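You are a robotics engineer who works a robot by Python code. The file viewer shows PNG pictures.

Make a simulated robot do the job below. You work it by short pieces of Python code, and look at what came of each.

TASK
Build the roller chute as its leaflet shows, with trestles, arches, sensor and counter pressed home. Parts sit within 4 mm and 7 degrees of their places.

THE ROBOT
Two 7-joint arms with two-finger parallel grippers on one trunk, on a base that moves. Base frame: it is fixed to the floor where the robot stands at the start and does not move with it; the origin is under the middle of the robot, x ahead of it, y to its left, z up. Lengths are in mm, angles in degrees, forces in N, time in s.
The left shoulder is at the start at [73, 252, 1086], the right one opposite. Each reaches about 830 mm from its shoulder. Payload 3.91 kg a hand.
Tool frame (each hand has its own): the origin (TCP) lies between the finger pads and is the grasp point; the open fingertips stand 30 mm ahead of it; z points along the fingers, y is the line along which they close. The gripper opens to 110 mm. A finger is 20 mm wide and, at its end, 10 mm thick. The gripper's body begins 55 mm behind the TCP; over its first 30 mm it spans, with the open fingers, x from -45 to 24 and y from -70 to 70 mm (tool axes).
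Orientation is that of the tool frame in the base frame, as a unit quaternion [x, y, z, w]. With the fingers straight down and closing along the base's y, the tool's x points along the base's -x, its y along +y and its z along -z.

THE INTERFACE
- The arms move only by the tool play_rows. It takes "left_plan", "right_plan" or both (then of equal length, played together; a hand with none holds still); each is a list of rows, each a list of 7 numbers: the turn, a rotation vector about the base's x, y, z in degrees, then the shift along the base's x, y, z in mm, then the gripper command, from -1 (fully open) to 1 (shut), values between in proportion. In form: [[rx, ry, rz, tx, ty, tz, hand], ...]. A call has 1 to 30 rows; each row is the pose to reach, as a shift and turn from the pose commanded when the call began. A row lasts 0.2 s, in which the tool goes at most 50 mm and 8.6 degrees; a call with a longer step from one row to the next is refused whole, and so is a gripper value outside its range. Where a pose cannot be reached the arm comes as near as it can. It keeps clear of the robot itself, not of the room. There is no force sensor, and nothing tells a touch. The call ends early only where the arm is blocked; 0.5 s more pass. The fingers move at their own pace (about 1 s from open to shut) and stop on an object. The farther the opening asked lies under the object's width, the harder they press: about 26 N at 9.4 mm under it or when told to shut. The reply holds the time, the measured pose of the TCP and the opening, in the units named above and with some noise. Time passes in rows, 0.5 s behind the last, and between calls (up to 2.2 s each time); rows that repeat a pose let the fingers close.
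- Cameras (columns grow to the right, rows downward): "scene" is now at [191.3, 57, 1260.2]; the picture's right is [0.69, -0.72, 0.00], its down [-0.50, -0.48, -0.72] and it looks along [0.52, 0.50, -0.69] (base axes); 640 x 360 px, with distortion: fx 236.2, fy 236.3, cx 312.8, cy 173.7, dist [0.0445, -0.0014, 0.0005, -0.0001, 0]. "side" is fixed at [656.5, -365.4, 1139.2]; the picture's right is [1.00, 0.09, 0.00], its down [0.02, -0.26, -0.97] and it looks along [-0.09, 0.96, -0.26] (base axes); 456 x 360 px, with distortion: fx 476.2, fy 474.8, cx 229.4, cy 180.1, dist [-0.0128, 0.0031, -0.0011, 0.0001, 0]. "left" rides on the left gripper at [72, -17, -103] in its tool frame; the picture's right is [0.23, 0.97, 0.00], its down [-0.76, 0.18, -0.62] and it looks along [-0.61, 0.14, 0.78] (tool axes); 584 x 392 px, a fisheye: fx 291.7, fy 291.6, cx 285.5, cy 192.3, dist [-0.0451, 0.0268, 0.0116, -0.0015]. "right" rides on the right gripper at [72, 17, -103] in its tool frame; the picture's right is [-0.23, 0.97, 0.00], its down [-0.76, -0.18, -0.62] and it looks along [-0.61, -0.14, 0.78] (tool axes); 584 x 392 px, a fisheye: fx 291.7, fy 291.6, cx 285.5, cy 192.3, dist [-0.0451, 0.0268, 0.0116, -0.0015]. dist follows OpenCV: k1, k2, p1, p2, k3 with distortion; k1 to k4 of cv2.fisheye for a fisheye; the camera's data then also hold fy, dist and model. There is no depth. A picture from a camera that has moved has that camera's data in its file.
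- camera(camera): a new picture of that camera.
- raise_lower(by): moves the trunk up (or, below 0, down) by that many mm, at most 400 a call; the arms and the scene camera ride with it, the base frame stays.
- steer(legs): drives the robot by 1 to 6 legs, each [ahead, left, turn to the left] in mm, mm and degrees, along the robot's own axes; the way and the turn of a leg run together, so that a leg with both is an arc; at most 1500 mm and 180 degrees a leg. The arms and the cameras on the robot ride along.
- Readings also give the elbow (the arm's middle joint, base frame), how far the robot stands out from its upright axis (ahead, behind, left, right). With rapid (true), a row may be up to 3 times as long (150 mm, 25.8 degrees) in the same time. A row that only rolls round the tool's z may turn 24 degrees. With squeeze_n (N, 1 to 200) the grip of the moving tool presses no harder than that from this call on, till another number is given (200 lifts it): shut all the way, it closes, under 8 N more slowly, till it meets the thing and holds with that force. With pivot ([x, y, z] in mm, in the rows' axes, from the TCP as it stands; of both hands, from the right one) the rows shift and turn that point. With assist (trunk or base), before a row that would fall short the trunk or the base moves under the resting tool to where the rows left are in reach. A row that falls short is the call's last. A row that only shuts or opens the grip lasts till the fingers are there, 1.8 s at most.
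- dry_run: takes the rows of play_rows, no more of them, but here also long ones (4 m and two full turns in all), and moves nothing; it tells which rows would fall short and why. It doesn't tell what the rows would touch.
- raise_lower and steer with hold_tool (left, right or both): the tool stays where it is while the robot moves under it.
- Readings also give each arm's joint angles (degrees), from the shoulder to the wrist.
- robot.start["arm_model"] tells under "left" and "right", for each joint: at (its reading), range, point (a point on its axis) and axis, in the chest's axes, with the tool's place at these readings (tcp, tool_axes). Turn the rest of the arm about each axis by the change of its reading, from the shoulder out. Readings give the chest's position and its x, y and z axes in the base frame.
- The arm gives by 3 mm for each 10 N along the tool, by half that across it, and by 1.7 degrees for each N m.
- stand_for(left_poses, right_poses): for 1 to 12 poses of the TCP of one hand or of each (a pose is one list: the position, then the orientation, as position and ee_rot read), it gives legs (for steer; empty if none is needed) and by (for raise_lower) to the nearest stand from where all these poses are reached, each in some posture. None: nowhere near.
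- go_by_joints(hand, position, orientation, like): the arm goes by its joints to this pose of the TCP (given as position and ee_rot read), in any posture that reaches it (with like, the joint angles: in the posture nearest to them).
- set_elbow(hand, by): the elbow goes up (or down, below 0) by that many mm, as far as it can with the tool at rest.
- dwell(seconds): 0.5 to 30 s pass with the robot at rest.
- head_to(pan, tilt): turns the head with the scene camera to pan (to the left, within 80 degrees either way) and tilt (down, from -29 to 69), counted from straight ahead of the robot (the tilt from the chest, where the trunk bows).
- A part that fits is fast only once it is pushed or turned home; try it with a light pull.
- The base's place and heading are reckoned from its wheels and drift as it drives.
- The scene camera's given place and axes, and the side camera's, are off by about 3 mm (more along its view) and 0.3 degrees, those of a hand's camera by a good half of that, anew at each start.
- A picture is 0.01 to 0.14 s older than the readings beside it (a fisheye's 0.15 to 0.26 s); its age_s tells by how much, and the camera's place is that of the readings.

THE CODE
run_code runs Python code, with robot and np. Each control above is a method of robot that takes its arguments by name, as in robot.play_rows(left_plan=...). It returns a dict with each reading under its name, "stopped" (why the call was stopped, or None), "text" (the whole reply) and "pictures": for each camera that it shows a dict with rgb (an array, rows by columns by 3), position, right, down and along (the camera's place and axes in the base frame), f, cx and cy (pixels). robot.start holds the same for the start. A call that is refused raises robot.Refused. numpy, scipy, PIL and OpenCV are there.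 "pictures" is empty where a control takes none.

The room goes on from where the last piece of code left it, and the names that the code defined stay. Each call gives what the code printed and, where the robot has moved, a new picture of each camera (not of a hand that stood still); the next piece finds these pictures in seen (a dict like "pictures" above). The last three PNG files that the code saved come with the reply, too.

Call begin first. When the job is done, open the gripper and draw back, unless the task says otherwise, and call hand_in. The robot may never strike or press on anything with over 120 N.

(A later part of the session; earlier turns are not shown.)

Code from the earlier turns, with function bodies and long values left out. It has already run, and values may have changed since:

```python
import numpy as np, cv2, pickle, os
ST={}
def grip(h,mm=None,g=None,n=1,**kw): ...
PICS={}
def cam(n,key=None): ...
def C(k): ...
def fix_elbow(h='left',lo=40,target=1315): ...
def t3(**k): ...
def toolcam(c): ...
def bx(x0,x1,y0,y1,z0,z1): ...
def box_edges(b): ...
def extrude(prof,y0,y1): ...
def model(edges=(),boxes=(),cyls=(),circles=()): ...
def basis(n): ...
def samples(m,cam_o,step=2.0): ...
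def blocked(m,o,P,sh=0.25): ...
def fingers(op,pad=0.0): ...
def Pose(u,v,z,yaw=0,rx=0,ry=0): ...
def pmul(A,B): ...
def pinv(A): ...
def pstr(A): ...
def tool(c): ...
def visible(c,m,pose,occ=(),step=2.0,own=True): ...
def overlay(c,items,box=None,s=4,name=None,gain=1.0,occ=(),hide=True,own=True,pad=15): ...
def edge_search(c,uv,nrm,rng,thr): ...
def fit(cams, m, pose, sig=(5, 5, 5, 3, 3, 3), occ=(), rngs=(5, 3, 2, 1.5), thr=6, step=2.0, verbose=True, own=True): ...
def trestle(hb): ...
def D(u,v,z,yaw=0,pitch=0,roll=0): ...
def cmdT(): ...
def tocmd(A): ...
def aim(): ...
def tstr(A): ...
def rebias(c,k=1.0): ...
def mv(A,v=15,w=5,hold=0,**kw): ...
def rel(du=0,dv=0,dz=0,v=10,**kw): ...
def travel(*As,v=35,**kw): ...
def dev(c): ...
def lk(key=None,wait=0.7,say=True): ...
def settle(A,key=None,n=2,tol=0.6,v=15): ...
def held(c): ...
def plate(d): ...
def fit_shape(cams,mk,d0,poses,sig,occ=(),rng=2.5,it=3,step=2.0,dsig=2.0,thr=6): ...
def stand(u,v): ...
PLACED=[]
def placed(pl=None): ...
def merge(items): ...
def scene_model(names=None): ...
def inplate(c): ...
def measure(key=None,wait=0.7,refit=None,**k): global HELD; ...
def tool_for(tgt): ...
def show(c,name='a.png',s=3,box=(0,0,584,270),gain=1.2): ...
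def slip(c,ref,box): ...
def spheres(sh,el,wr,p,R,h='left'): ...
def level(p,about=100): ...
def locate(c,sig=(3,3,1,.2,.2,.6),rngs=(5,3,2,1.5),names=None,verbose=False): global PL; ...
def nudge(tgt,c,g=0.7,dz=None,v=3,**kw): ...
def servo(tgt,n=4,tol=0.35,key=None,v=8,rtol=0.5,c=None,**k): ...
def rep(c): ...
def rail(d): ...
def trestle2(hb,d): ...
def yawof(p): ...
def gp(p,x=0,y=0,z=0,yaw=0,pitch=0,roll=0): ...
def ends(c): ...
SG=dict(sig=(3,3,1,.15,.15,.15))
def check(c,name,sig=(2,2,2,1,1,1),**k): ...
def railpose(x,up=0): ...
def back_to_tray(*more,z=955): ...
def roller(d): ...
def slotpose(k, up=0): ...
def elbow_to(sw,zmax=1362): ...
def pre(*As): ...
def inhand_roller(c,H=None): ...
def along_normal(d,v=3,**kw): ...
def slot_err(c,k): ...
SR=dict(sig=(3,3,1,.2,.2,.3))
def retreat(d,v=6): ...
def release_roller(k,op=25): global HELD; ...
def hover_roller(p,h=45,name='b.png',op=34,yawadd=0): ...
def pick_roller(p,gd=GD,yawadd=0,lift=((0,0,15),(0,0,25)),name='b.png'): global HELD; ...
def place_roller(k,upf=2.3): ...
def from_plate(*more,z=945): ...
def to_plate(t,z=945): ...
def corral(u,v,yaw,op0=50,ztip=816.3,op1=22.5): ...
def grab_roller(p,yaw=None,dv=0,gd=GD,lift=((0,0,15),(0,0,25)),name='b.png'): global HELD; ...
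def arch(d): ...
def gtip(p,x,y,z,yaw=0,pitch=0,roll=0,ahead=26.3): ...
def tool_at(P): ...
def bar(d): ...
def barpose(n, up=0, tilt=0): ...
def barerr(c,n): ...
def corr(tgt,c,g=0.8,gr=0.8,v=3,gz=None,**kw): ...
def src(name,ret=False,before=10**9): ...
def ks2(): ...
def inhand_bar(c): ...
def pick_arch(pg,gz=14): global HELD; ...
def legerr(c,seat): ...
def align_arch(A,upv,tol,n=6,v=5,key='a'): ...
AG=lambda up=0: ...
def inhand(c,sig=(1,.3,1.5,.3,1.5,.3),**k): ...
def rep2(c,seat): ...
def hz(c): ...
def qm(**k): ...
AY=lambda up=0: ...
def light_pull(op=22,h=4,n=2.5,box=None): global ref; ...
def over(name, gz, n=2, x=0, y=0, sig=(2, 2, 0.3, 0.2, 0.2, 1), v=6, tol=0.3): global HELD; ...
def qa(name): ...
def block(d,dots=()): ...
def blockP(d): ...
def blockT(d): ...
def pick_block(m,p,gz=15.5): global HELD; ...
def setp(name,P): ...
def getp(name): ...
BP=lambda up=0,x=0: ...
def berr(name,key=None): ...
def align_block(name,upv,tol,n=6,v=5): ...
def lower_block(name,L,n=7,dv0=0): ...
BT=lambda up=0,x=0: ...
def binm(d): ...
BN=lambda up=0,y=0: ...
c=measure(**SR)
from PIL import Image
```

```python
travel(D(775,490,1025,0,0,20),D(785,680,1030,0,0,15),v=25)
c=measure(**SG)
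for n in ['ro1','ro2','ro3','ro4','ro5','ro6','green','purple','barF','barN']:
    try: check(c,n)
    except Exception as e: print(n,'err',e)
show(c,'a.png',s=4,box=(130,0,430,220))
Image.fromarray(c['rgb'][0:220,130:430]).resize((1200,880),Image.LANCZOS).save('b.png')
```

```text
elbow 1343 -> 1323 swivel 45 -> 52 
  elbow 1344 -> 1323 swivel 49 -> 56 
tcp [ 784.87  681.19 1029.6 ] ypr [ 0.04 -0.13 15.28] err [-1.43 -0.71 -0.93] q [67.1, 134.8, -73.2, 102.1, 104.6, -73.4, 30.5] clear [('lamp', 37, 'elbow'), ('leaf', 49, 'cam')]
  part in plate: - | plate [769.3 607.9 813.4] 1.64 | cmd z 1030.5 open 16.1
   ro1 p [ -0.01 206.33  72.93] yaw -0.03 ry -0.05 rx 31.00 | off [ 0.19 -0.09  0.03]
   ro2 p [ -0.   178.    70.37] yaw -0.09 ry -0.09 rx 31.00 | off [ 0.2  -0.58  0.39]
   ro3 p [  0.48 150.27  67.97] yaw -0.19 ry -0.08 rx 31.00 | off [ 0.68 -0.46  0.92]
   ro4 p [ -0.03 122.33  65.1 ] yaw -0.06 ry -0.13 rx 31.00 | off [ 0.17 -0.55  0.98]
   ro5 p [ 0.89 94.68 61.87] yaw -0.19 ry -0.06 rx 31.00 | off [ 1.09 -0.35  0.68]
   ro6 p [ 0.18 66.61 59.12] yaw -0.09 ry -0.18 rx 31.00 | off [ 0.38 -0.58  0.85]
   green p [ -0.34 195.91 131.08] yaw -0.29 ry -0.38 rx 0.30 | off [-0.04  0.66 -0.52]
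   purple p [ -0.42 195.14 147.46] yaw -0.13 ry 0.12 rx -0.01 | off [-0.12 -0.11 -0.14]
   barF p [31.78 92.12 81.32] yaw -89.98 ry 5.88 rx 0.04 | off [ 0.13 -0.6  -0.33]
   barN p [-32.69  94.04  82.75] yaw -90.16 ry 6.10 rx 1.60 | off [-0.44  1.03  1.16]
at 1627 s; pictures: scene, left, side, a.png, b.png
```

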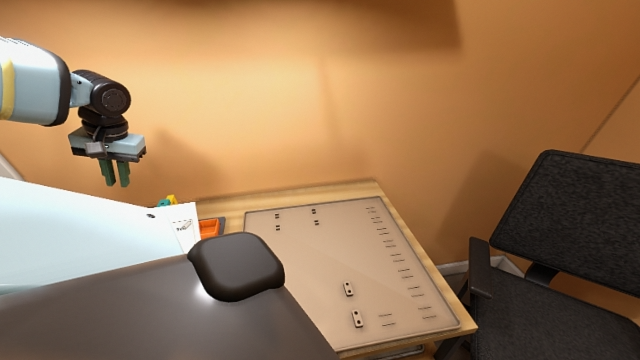

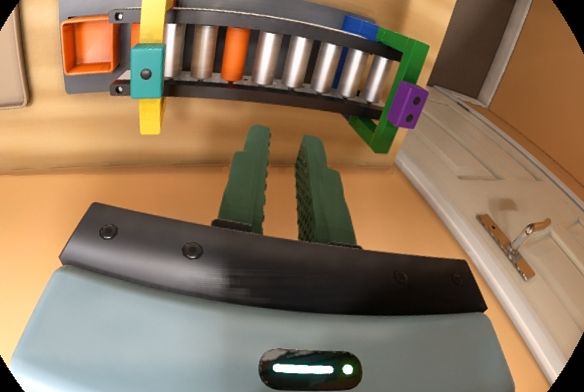

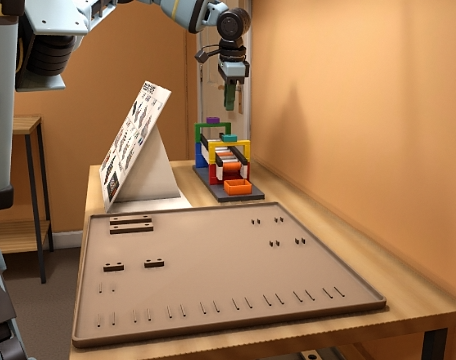

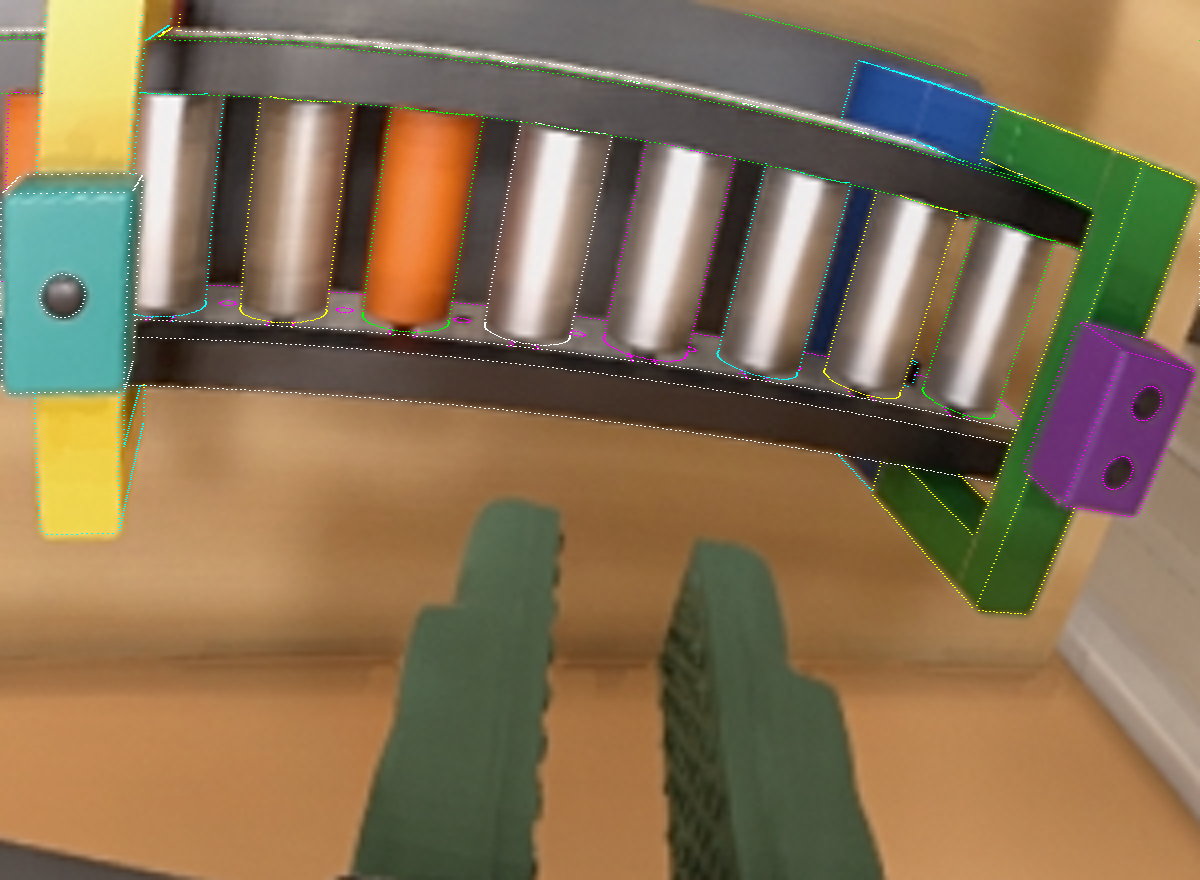

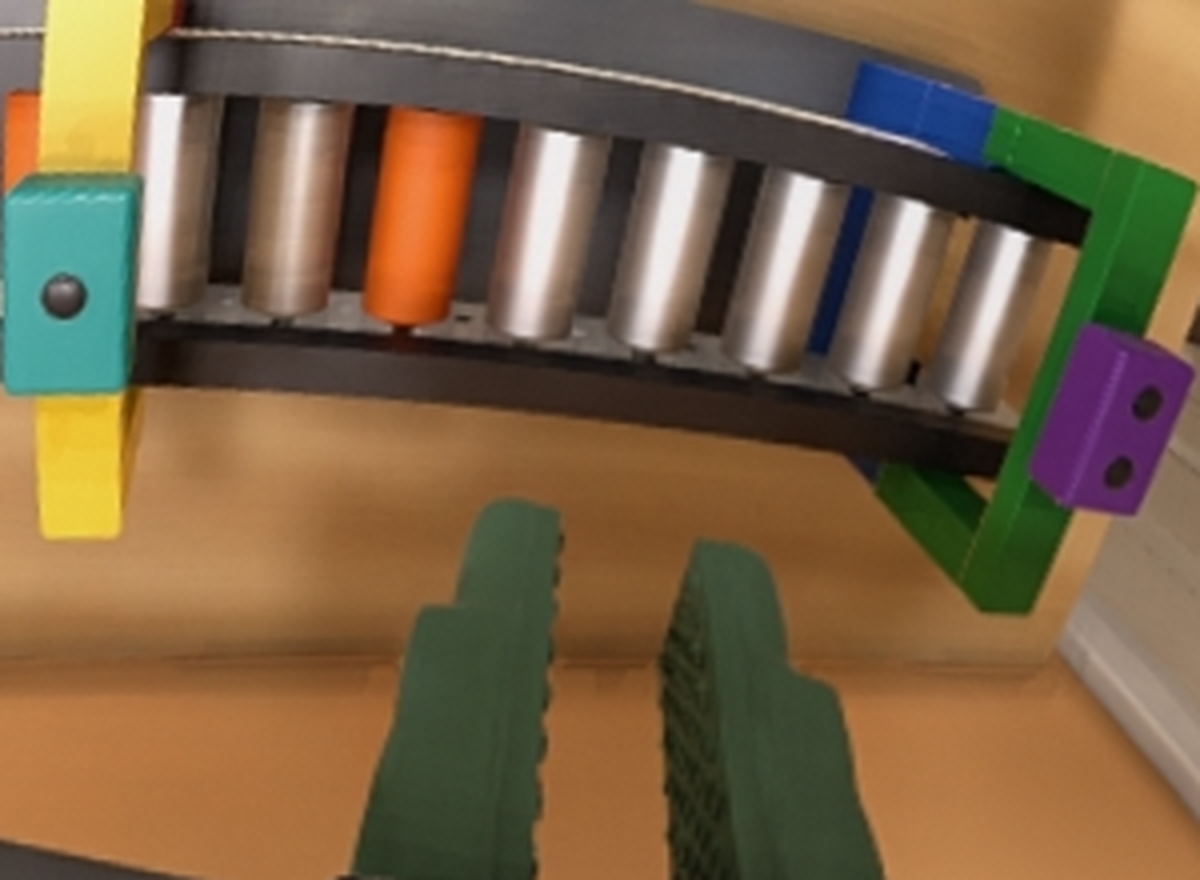

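```python
travel(D(775,490,1025,0,0,15),D(765,380,990,0),D(690,200,960,0),v=30)
grip('left',g=-1,n=3)
import os,glob
print(os.getcwd(), sorted(glob.glob('*.png')+glob.glob('*.npy')+glob.glob('*.pkl')))
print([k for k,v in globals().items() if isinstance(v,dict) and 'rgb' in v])
print(ST['right_opening'],ST['right_position'])
s=cam('side'); Image.fromarray(s['rgb'][90:220,170:290]).resize((960,1040),Image.LANCZOS).save('a.png')
```

```text
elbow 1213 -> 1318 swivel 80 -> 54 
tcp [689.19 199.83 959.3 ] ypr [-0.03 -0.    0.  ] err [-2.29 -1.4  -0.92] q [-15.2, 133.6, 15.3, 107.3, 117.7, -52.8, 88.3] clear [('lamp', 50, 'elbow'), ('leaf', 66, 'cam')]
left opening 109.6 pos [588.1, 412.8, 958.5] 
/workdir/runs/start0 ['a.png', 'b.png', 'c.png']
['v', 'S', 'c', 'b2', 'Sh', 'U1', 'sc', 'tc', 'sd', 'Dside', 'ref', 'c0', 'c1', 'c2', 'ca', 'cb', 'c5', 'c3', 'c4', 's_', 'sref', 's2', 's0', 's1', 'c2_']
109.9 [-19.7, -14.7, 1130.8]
at 1638 s; pictures: scene, left, side, a.png
```

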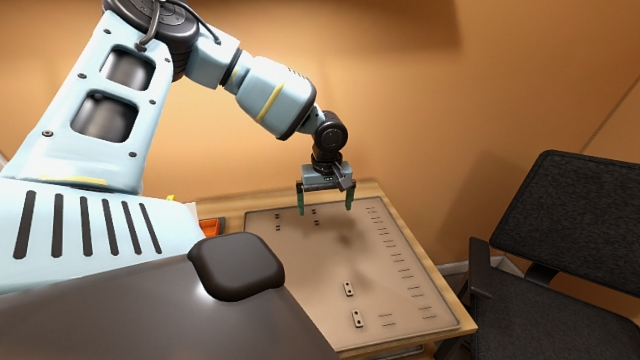

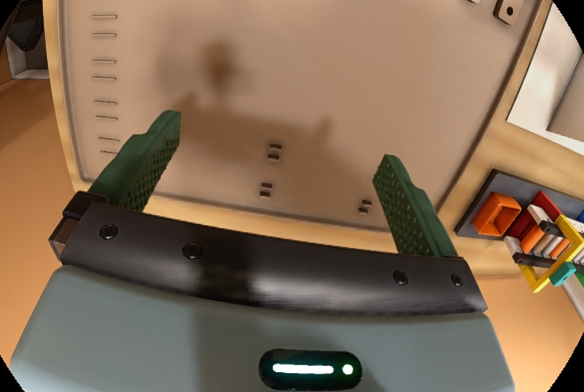

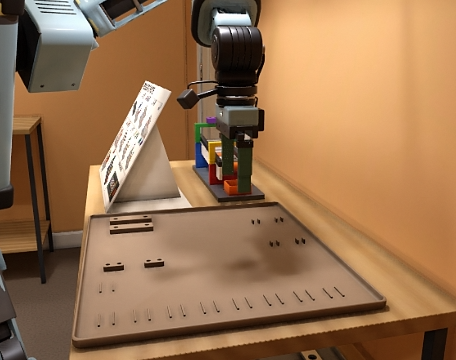

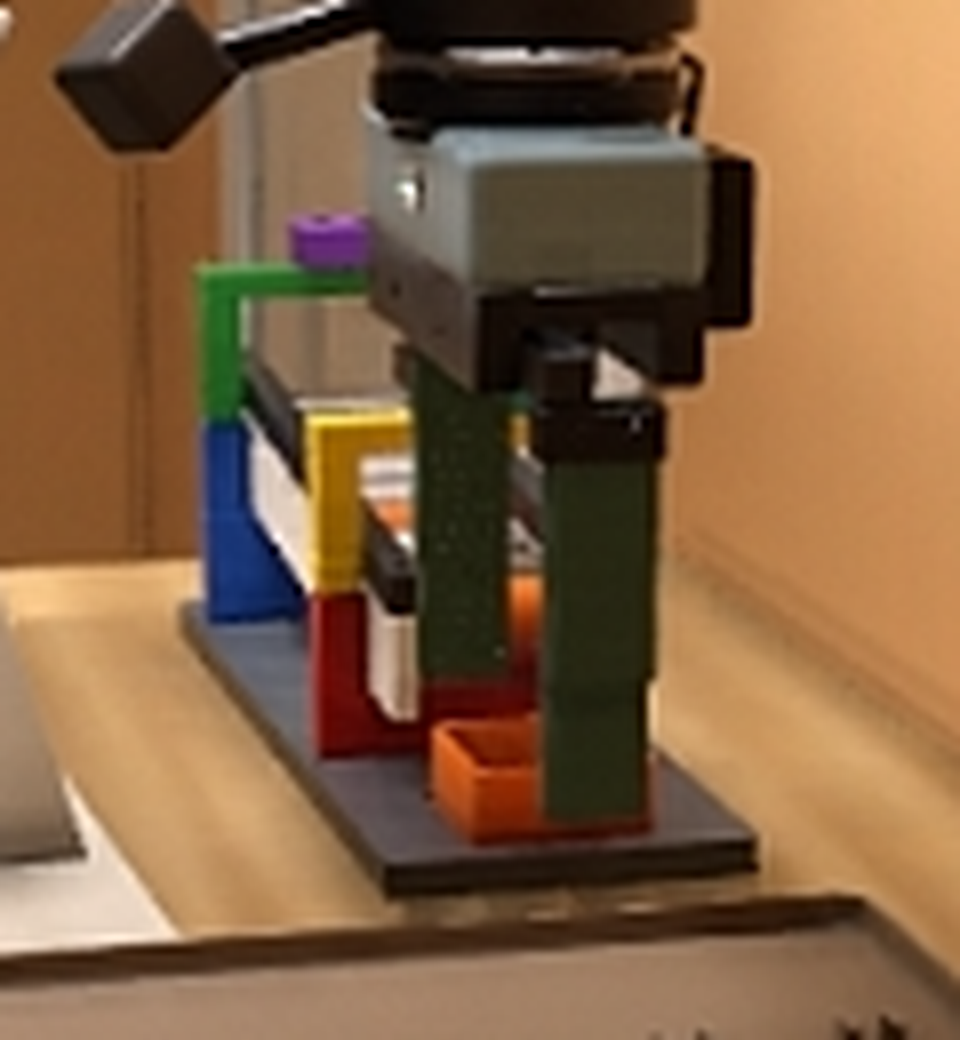

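```python
from PIL import ImageDraw
items=[]
for k,v_ in list(globals().items()):
    if k in ('items','v_'): continue
    if isinstance(v_,dict) and 'rgb' in v_: items.append((k,v_['rgb']))
    elif isinstance(v_,dict):
        for kk,vv in v_.items():
            if isinstance(vv,dict) and 'rgb' in vv: items.append((f'{k}[{kk}]',vv['rgb']))
    elif isinstance(v_,(list,tuple)):
        for kk,vv in enumerate(v_):
            if isinstance(vv,dict) and 'rgb' in vv: items.append((f'{k}[{kk}]',vv['rgb']))
    elif isinstance(v_,np.ndarray) and v_.ndim==3 and v_.shape[2]==3 and min(v_.shape[:2])>100: items.append((k,np.clip(v_,0,255).astype(np.uint8)))
print(len(items),[k for k,_ in items])
W,H=150,100; nc=10; nr=(min(len(items),150)+nc-1)//nc
sheet=Image.new('RGB',(W*nc,H*nr))
for i,(k,im_) in enumerate(items[:150]):
    t_=Image.fromarray(np.asarray(im_).astype(np.uint8)).resize((W,H)); ImageDraw.Draw(t_).text((2,2),k,fill=(0,255,0)); sheet.paste(t_,((i%nc)*W,(i//nc)*H))
sheet.save('a.png')
```

```text
207 ['seen[scene]', 'seen[right]', 'seen[left]', 'seen[side]', 'v', 'S', 'c', 'PICS[leaf0]', 'PICS[leaf365_75]', 'PICS[leaf260_75]', 'PICS[leaf160_75]', 'PICS[leaf58_75]', 'PICS[leaf110_165]', 'PICS[leaf160_165]', 'PICS[leaf260_165]', 'PICS[leaf365_165]', 'PICS[leaf335_240]', 'PICS[leaf180_240]', 'PICS[leaf110_240]', 'PICS[S_hi]', 'PICS[base1]', 'PICS[base2]', 'PICS[up1]', 'PICS[A0]', 'PICS[A1]', 'PICS[A2]', 'PICS[A3]', 'PICS[A4]', 'PICS[A5]', 'PICS[A6]', 'PICS[B0]', 'PICS[B1]', 'PICS[B2]', 'PICS[B3]', 'PICS[B4]', 'PICS[B5]', 'PICS[B6]', 'PICS[B7]', 'PICS[B8]', 'PICS[B9]', 'PICS[B10]', 'PICS[B11]', 'PICS[P0]', 'PICS[P1]', 'PICS[P2]', 'PICS[P3]', 'PICS[P4]', 'PICS[P5]', 'PICS[T0]', 'PICS[T1]', 'PICS[T2]', 'PICS[T3]', 'PICS[G30]', 'PICS[R0]', 'PICS[R1]', 'PICS[R2]', 'PICS[R3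]', 'PICS[R4]', 'PICS[R5]', 'PICS[R6]', 'PICS[R7]', 'PICS[R8]', 'PICS[U0]', 'PICS[U1]', 'PICS[U2]', 'PICS[U3]', 'PICS[U4]', 'PICS[U5]', 'PICS[U6]', 'PICS[U7]', 'PICS[U8]', 'PICS[U9]', 'PICS[V0]', 'PICS[V1]', 'PICS[V2]', 'PICS[V3]', 'PICS[V4]', 'PICS[V5]', 'PICS[W0]', 'PICS[W1]', 'PICS[W2]', 'PICS[W3]', 'PICS[W4]', 'PICS[W5]', 'PICS[W6]', 'PICS[X0]', 'PICS[X1]', 'PICS[X2]', 'PICS[X3]', 'PICS[X4]', 'PICS[X5]', 'PICS[Y0]', 'PICS[Y1]', 'PICS[Y2]', 'PICS[Y3]', 'PICS[Y4]', 'PICS[Y5]', 'PICS[Z0]', 'PICS[Z1]', 'PICS[Z2]', 'PICS[Z3]', 'PICS[Z4]', 'PICS[Y6]', 'PICS[Y7]', 'PICS[Y8]', 'PICS[ga1]', 'PICS[ga2]', 'PICS[ga3]', 'PICS[ga4]', 'PICS[x1]', 'PICS[o1]', 'PICS[o2]', 'PICS[b2a]', 'PICS[b2b]', 'PICS[b2c]', 'PICS[b2d]', 'PICS[b2h]', 'PICS[bf1]', 'PICS[bf2]', 'PICS[bf3]', 'PICS[bf4]', 'PICS[bf5]', 'PICS[bf6]', 'PICS[b1a]', 'PICS[b1b]', 'PICS[b1h]', 'PICS[bn0]', 'PICS[bn1]', 'PICS[bn3]', 'PICS[bn4]', 'PICS[bn5]', 'PICS[bn6]', 'PICS[ag0]', 'PICS[a]', 'PICS[ag1]', 'PICS[ag2]', 'PICS[ag5]', 'PICS[ag6]', 'PICS[ay0]', 'PICS[ay1]', 'PICS[av1]', 'PICS[k1]', 'PICS[k2]', 'PICS[k3]', 'PICS[k4]', 'PICS[bp0]', 'PICS[bt0]', 'PICS[lv1]', 'PICS[lv2]', 'PICS[n1]', 'PICS[n2]', 'PICS[n3]', 'PICS[bi0]', 'PICS[bi1]', 'a', 'b2', 'Sh', 'U1', 'b', 'e', 'im', 'cams[A0]', 'cams[A1]', 'cams[A2]', 'cams[A3]', 'cams[A4]', 'cams[A5]', 'cams[A6]', 'cams[B0]', 'cams[B1]', 'cams[B2]', 'cams[B3]', 'cams[B4]', 'cams[B5]', 'cams[B6]', 'cams[B7]', 'cams[B8]', 'cams[B9]', 'cams[B10]', 'cams[B11]', 'sc', 'tc', 'sd', 'cs[0]', 'cs[1]', 'cs[2]', 'Dside', 'ref', 'c0', 'c1', 'c2', 's', 'ca', 'cb', 'c5', 'c3', 'c4', 's_', 'sref', 's2', 'ss[0]', 'ss[1]', 'ss[2]', 'ss[3]', 's0', 's1', 'c2_']
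at 1638 s; pictures: a.png
```

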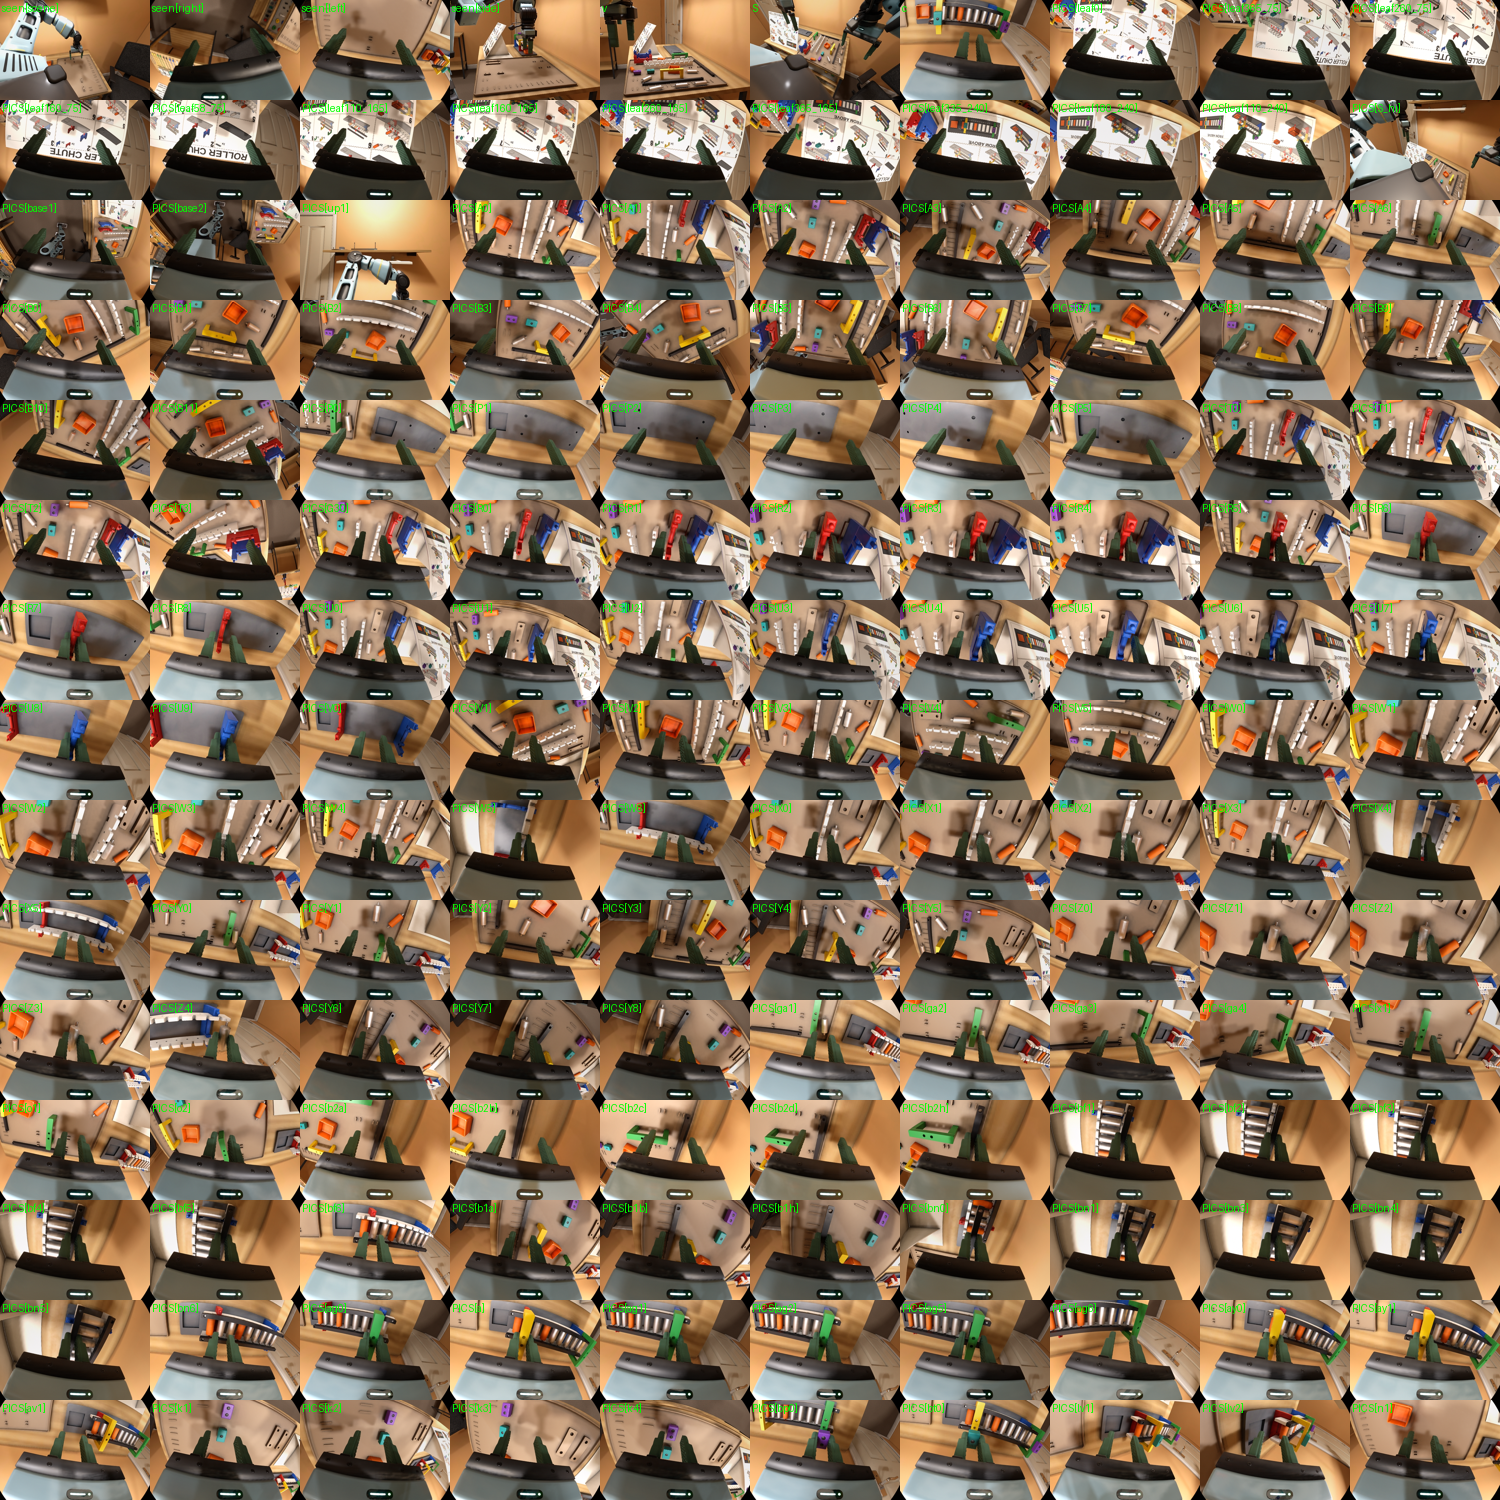

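```python
Image.fromarray(PICS['leaf335_240']['rgb'][0:200,130:450]).rotate(180).resize((1280,800),Image.LANCZOS).save('a.png')
Image.fromarray(PICS['leaf180_240']['rgb'][0:220,130:450]).rotate(180).resize((1280,880),Image.LANCZOS).save('b.png')
s0_=robot.start['pictures']['side']['rgb']; s1_=cam('side')['rgb']
Image.fromarray(np.hstack([s0_,s1_])).resize((1368,540),Image.LANCZOS).save('c.png')
```

```text
at 1638 s; pictures: a.png, b.png, c.png
```

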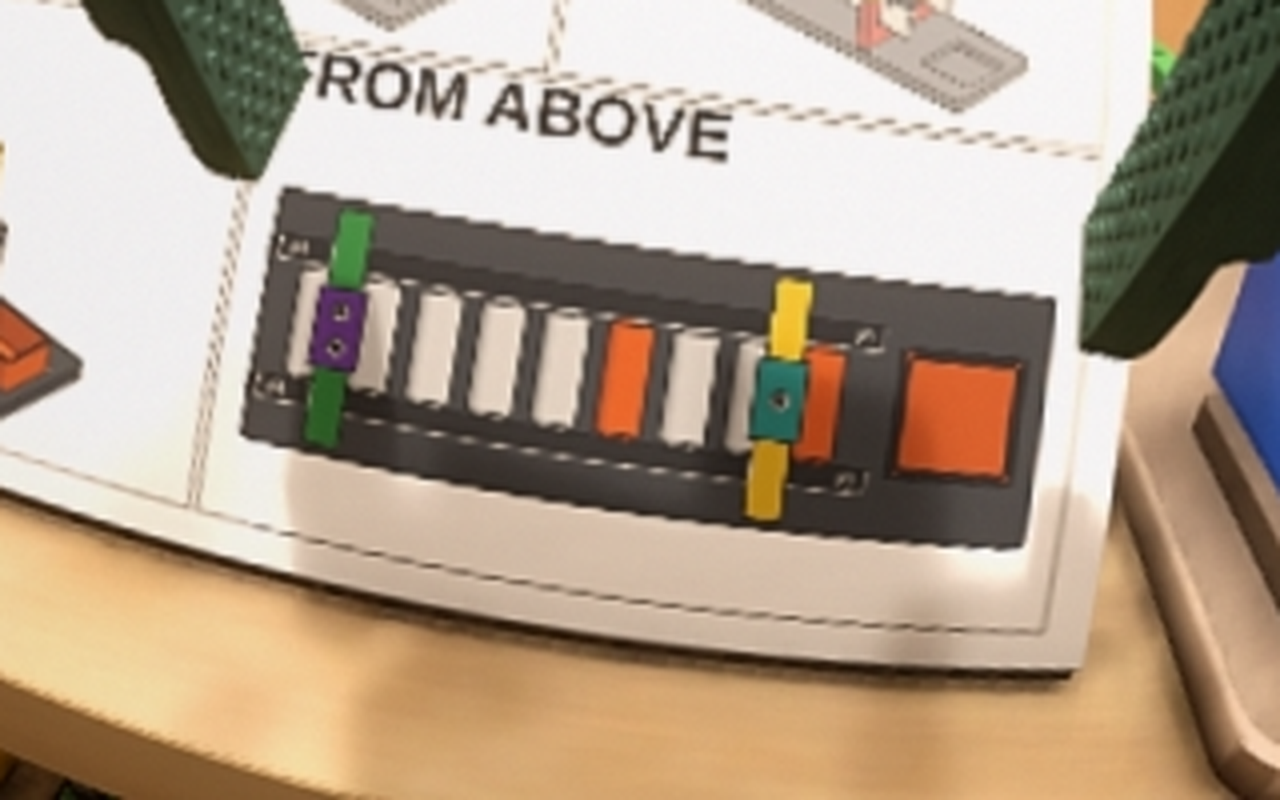

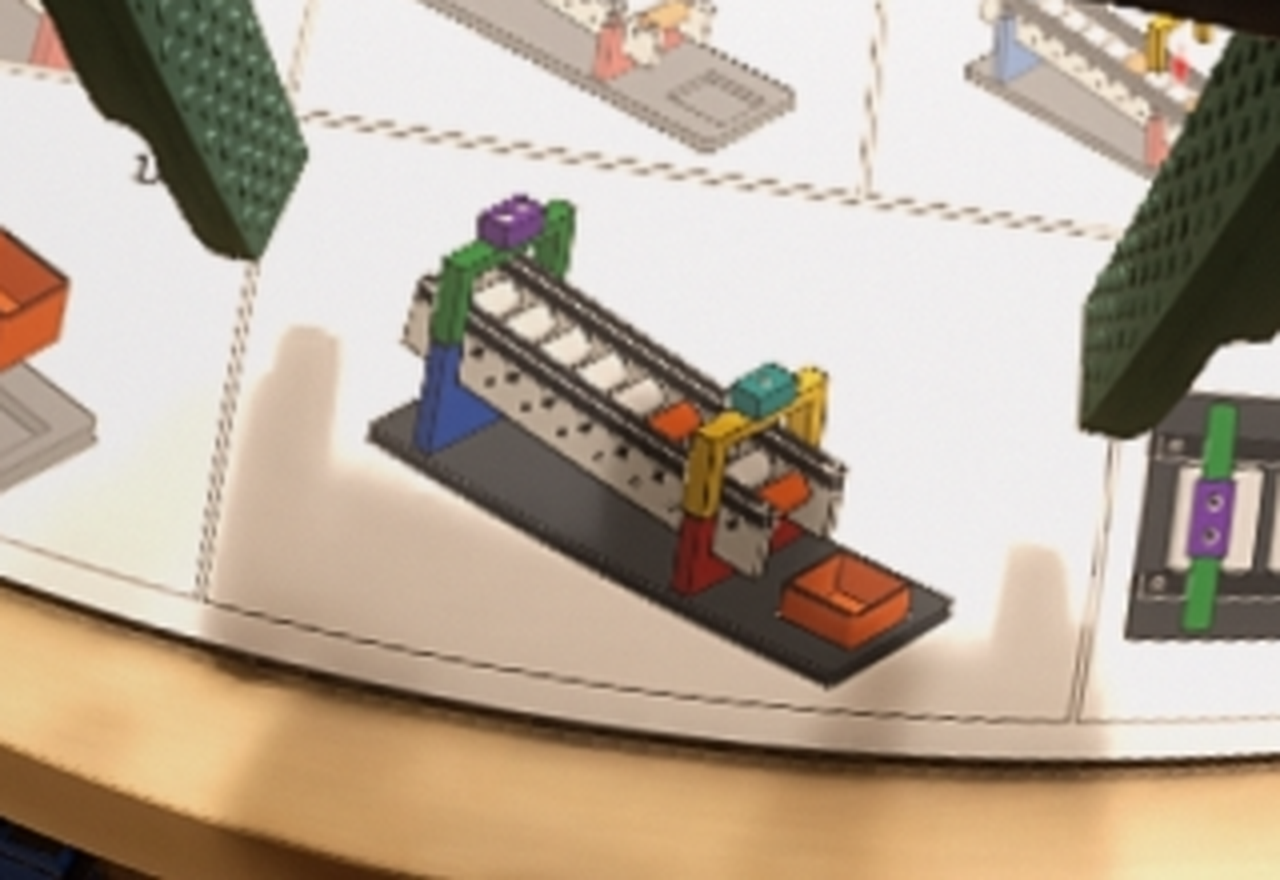

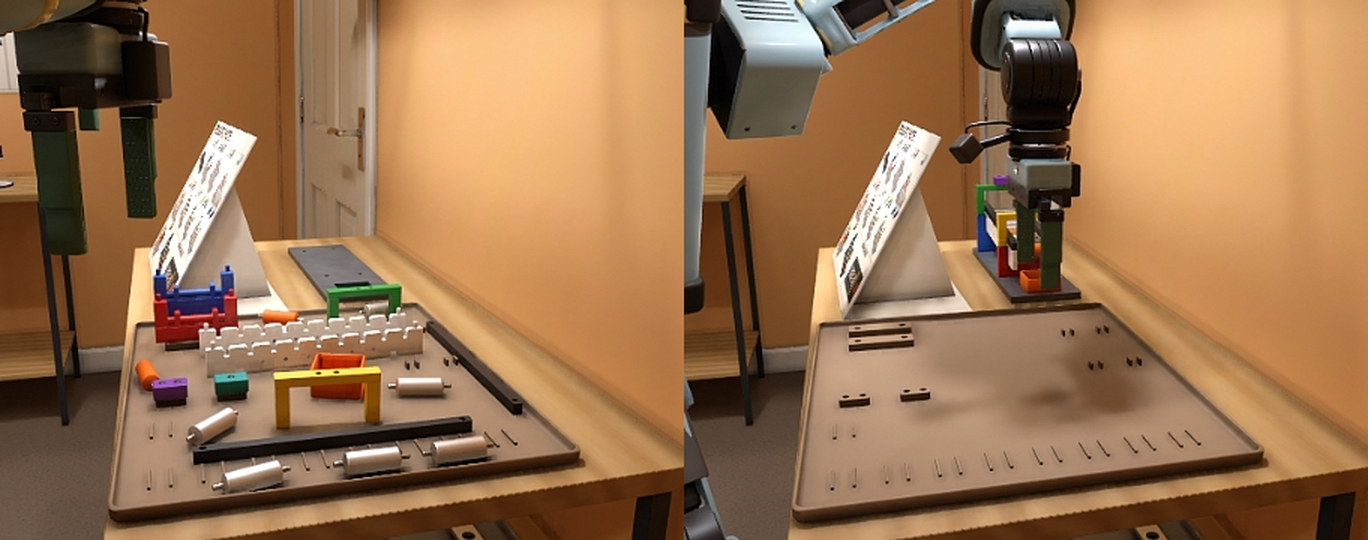

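Request:
hand_in()

```text
Handed in.
```

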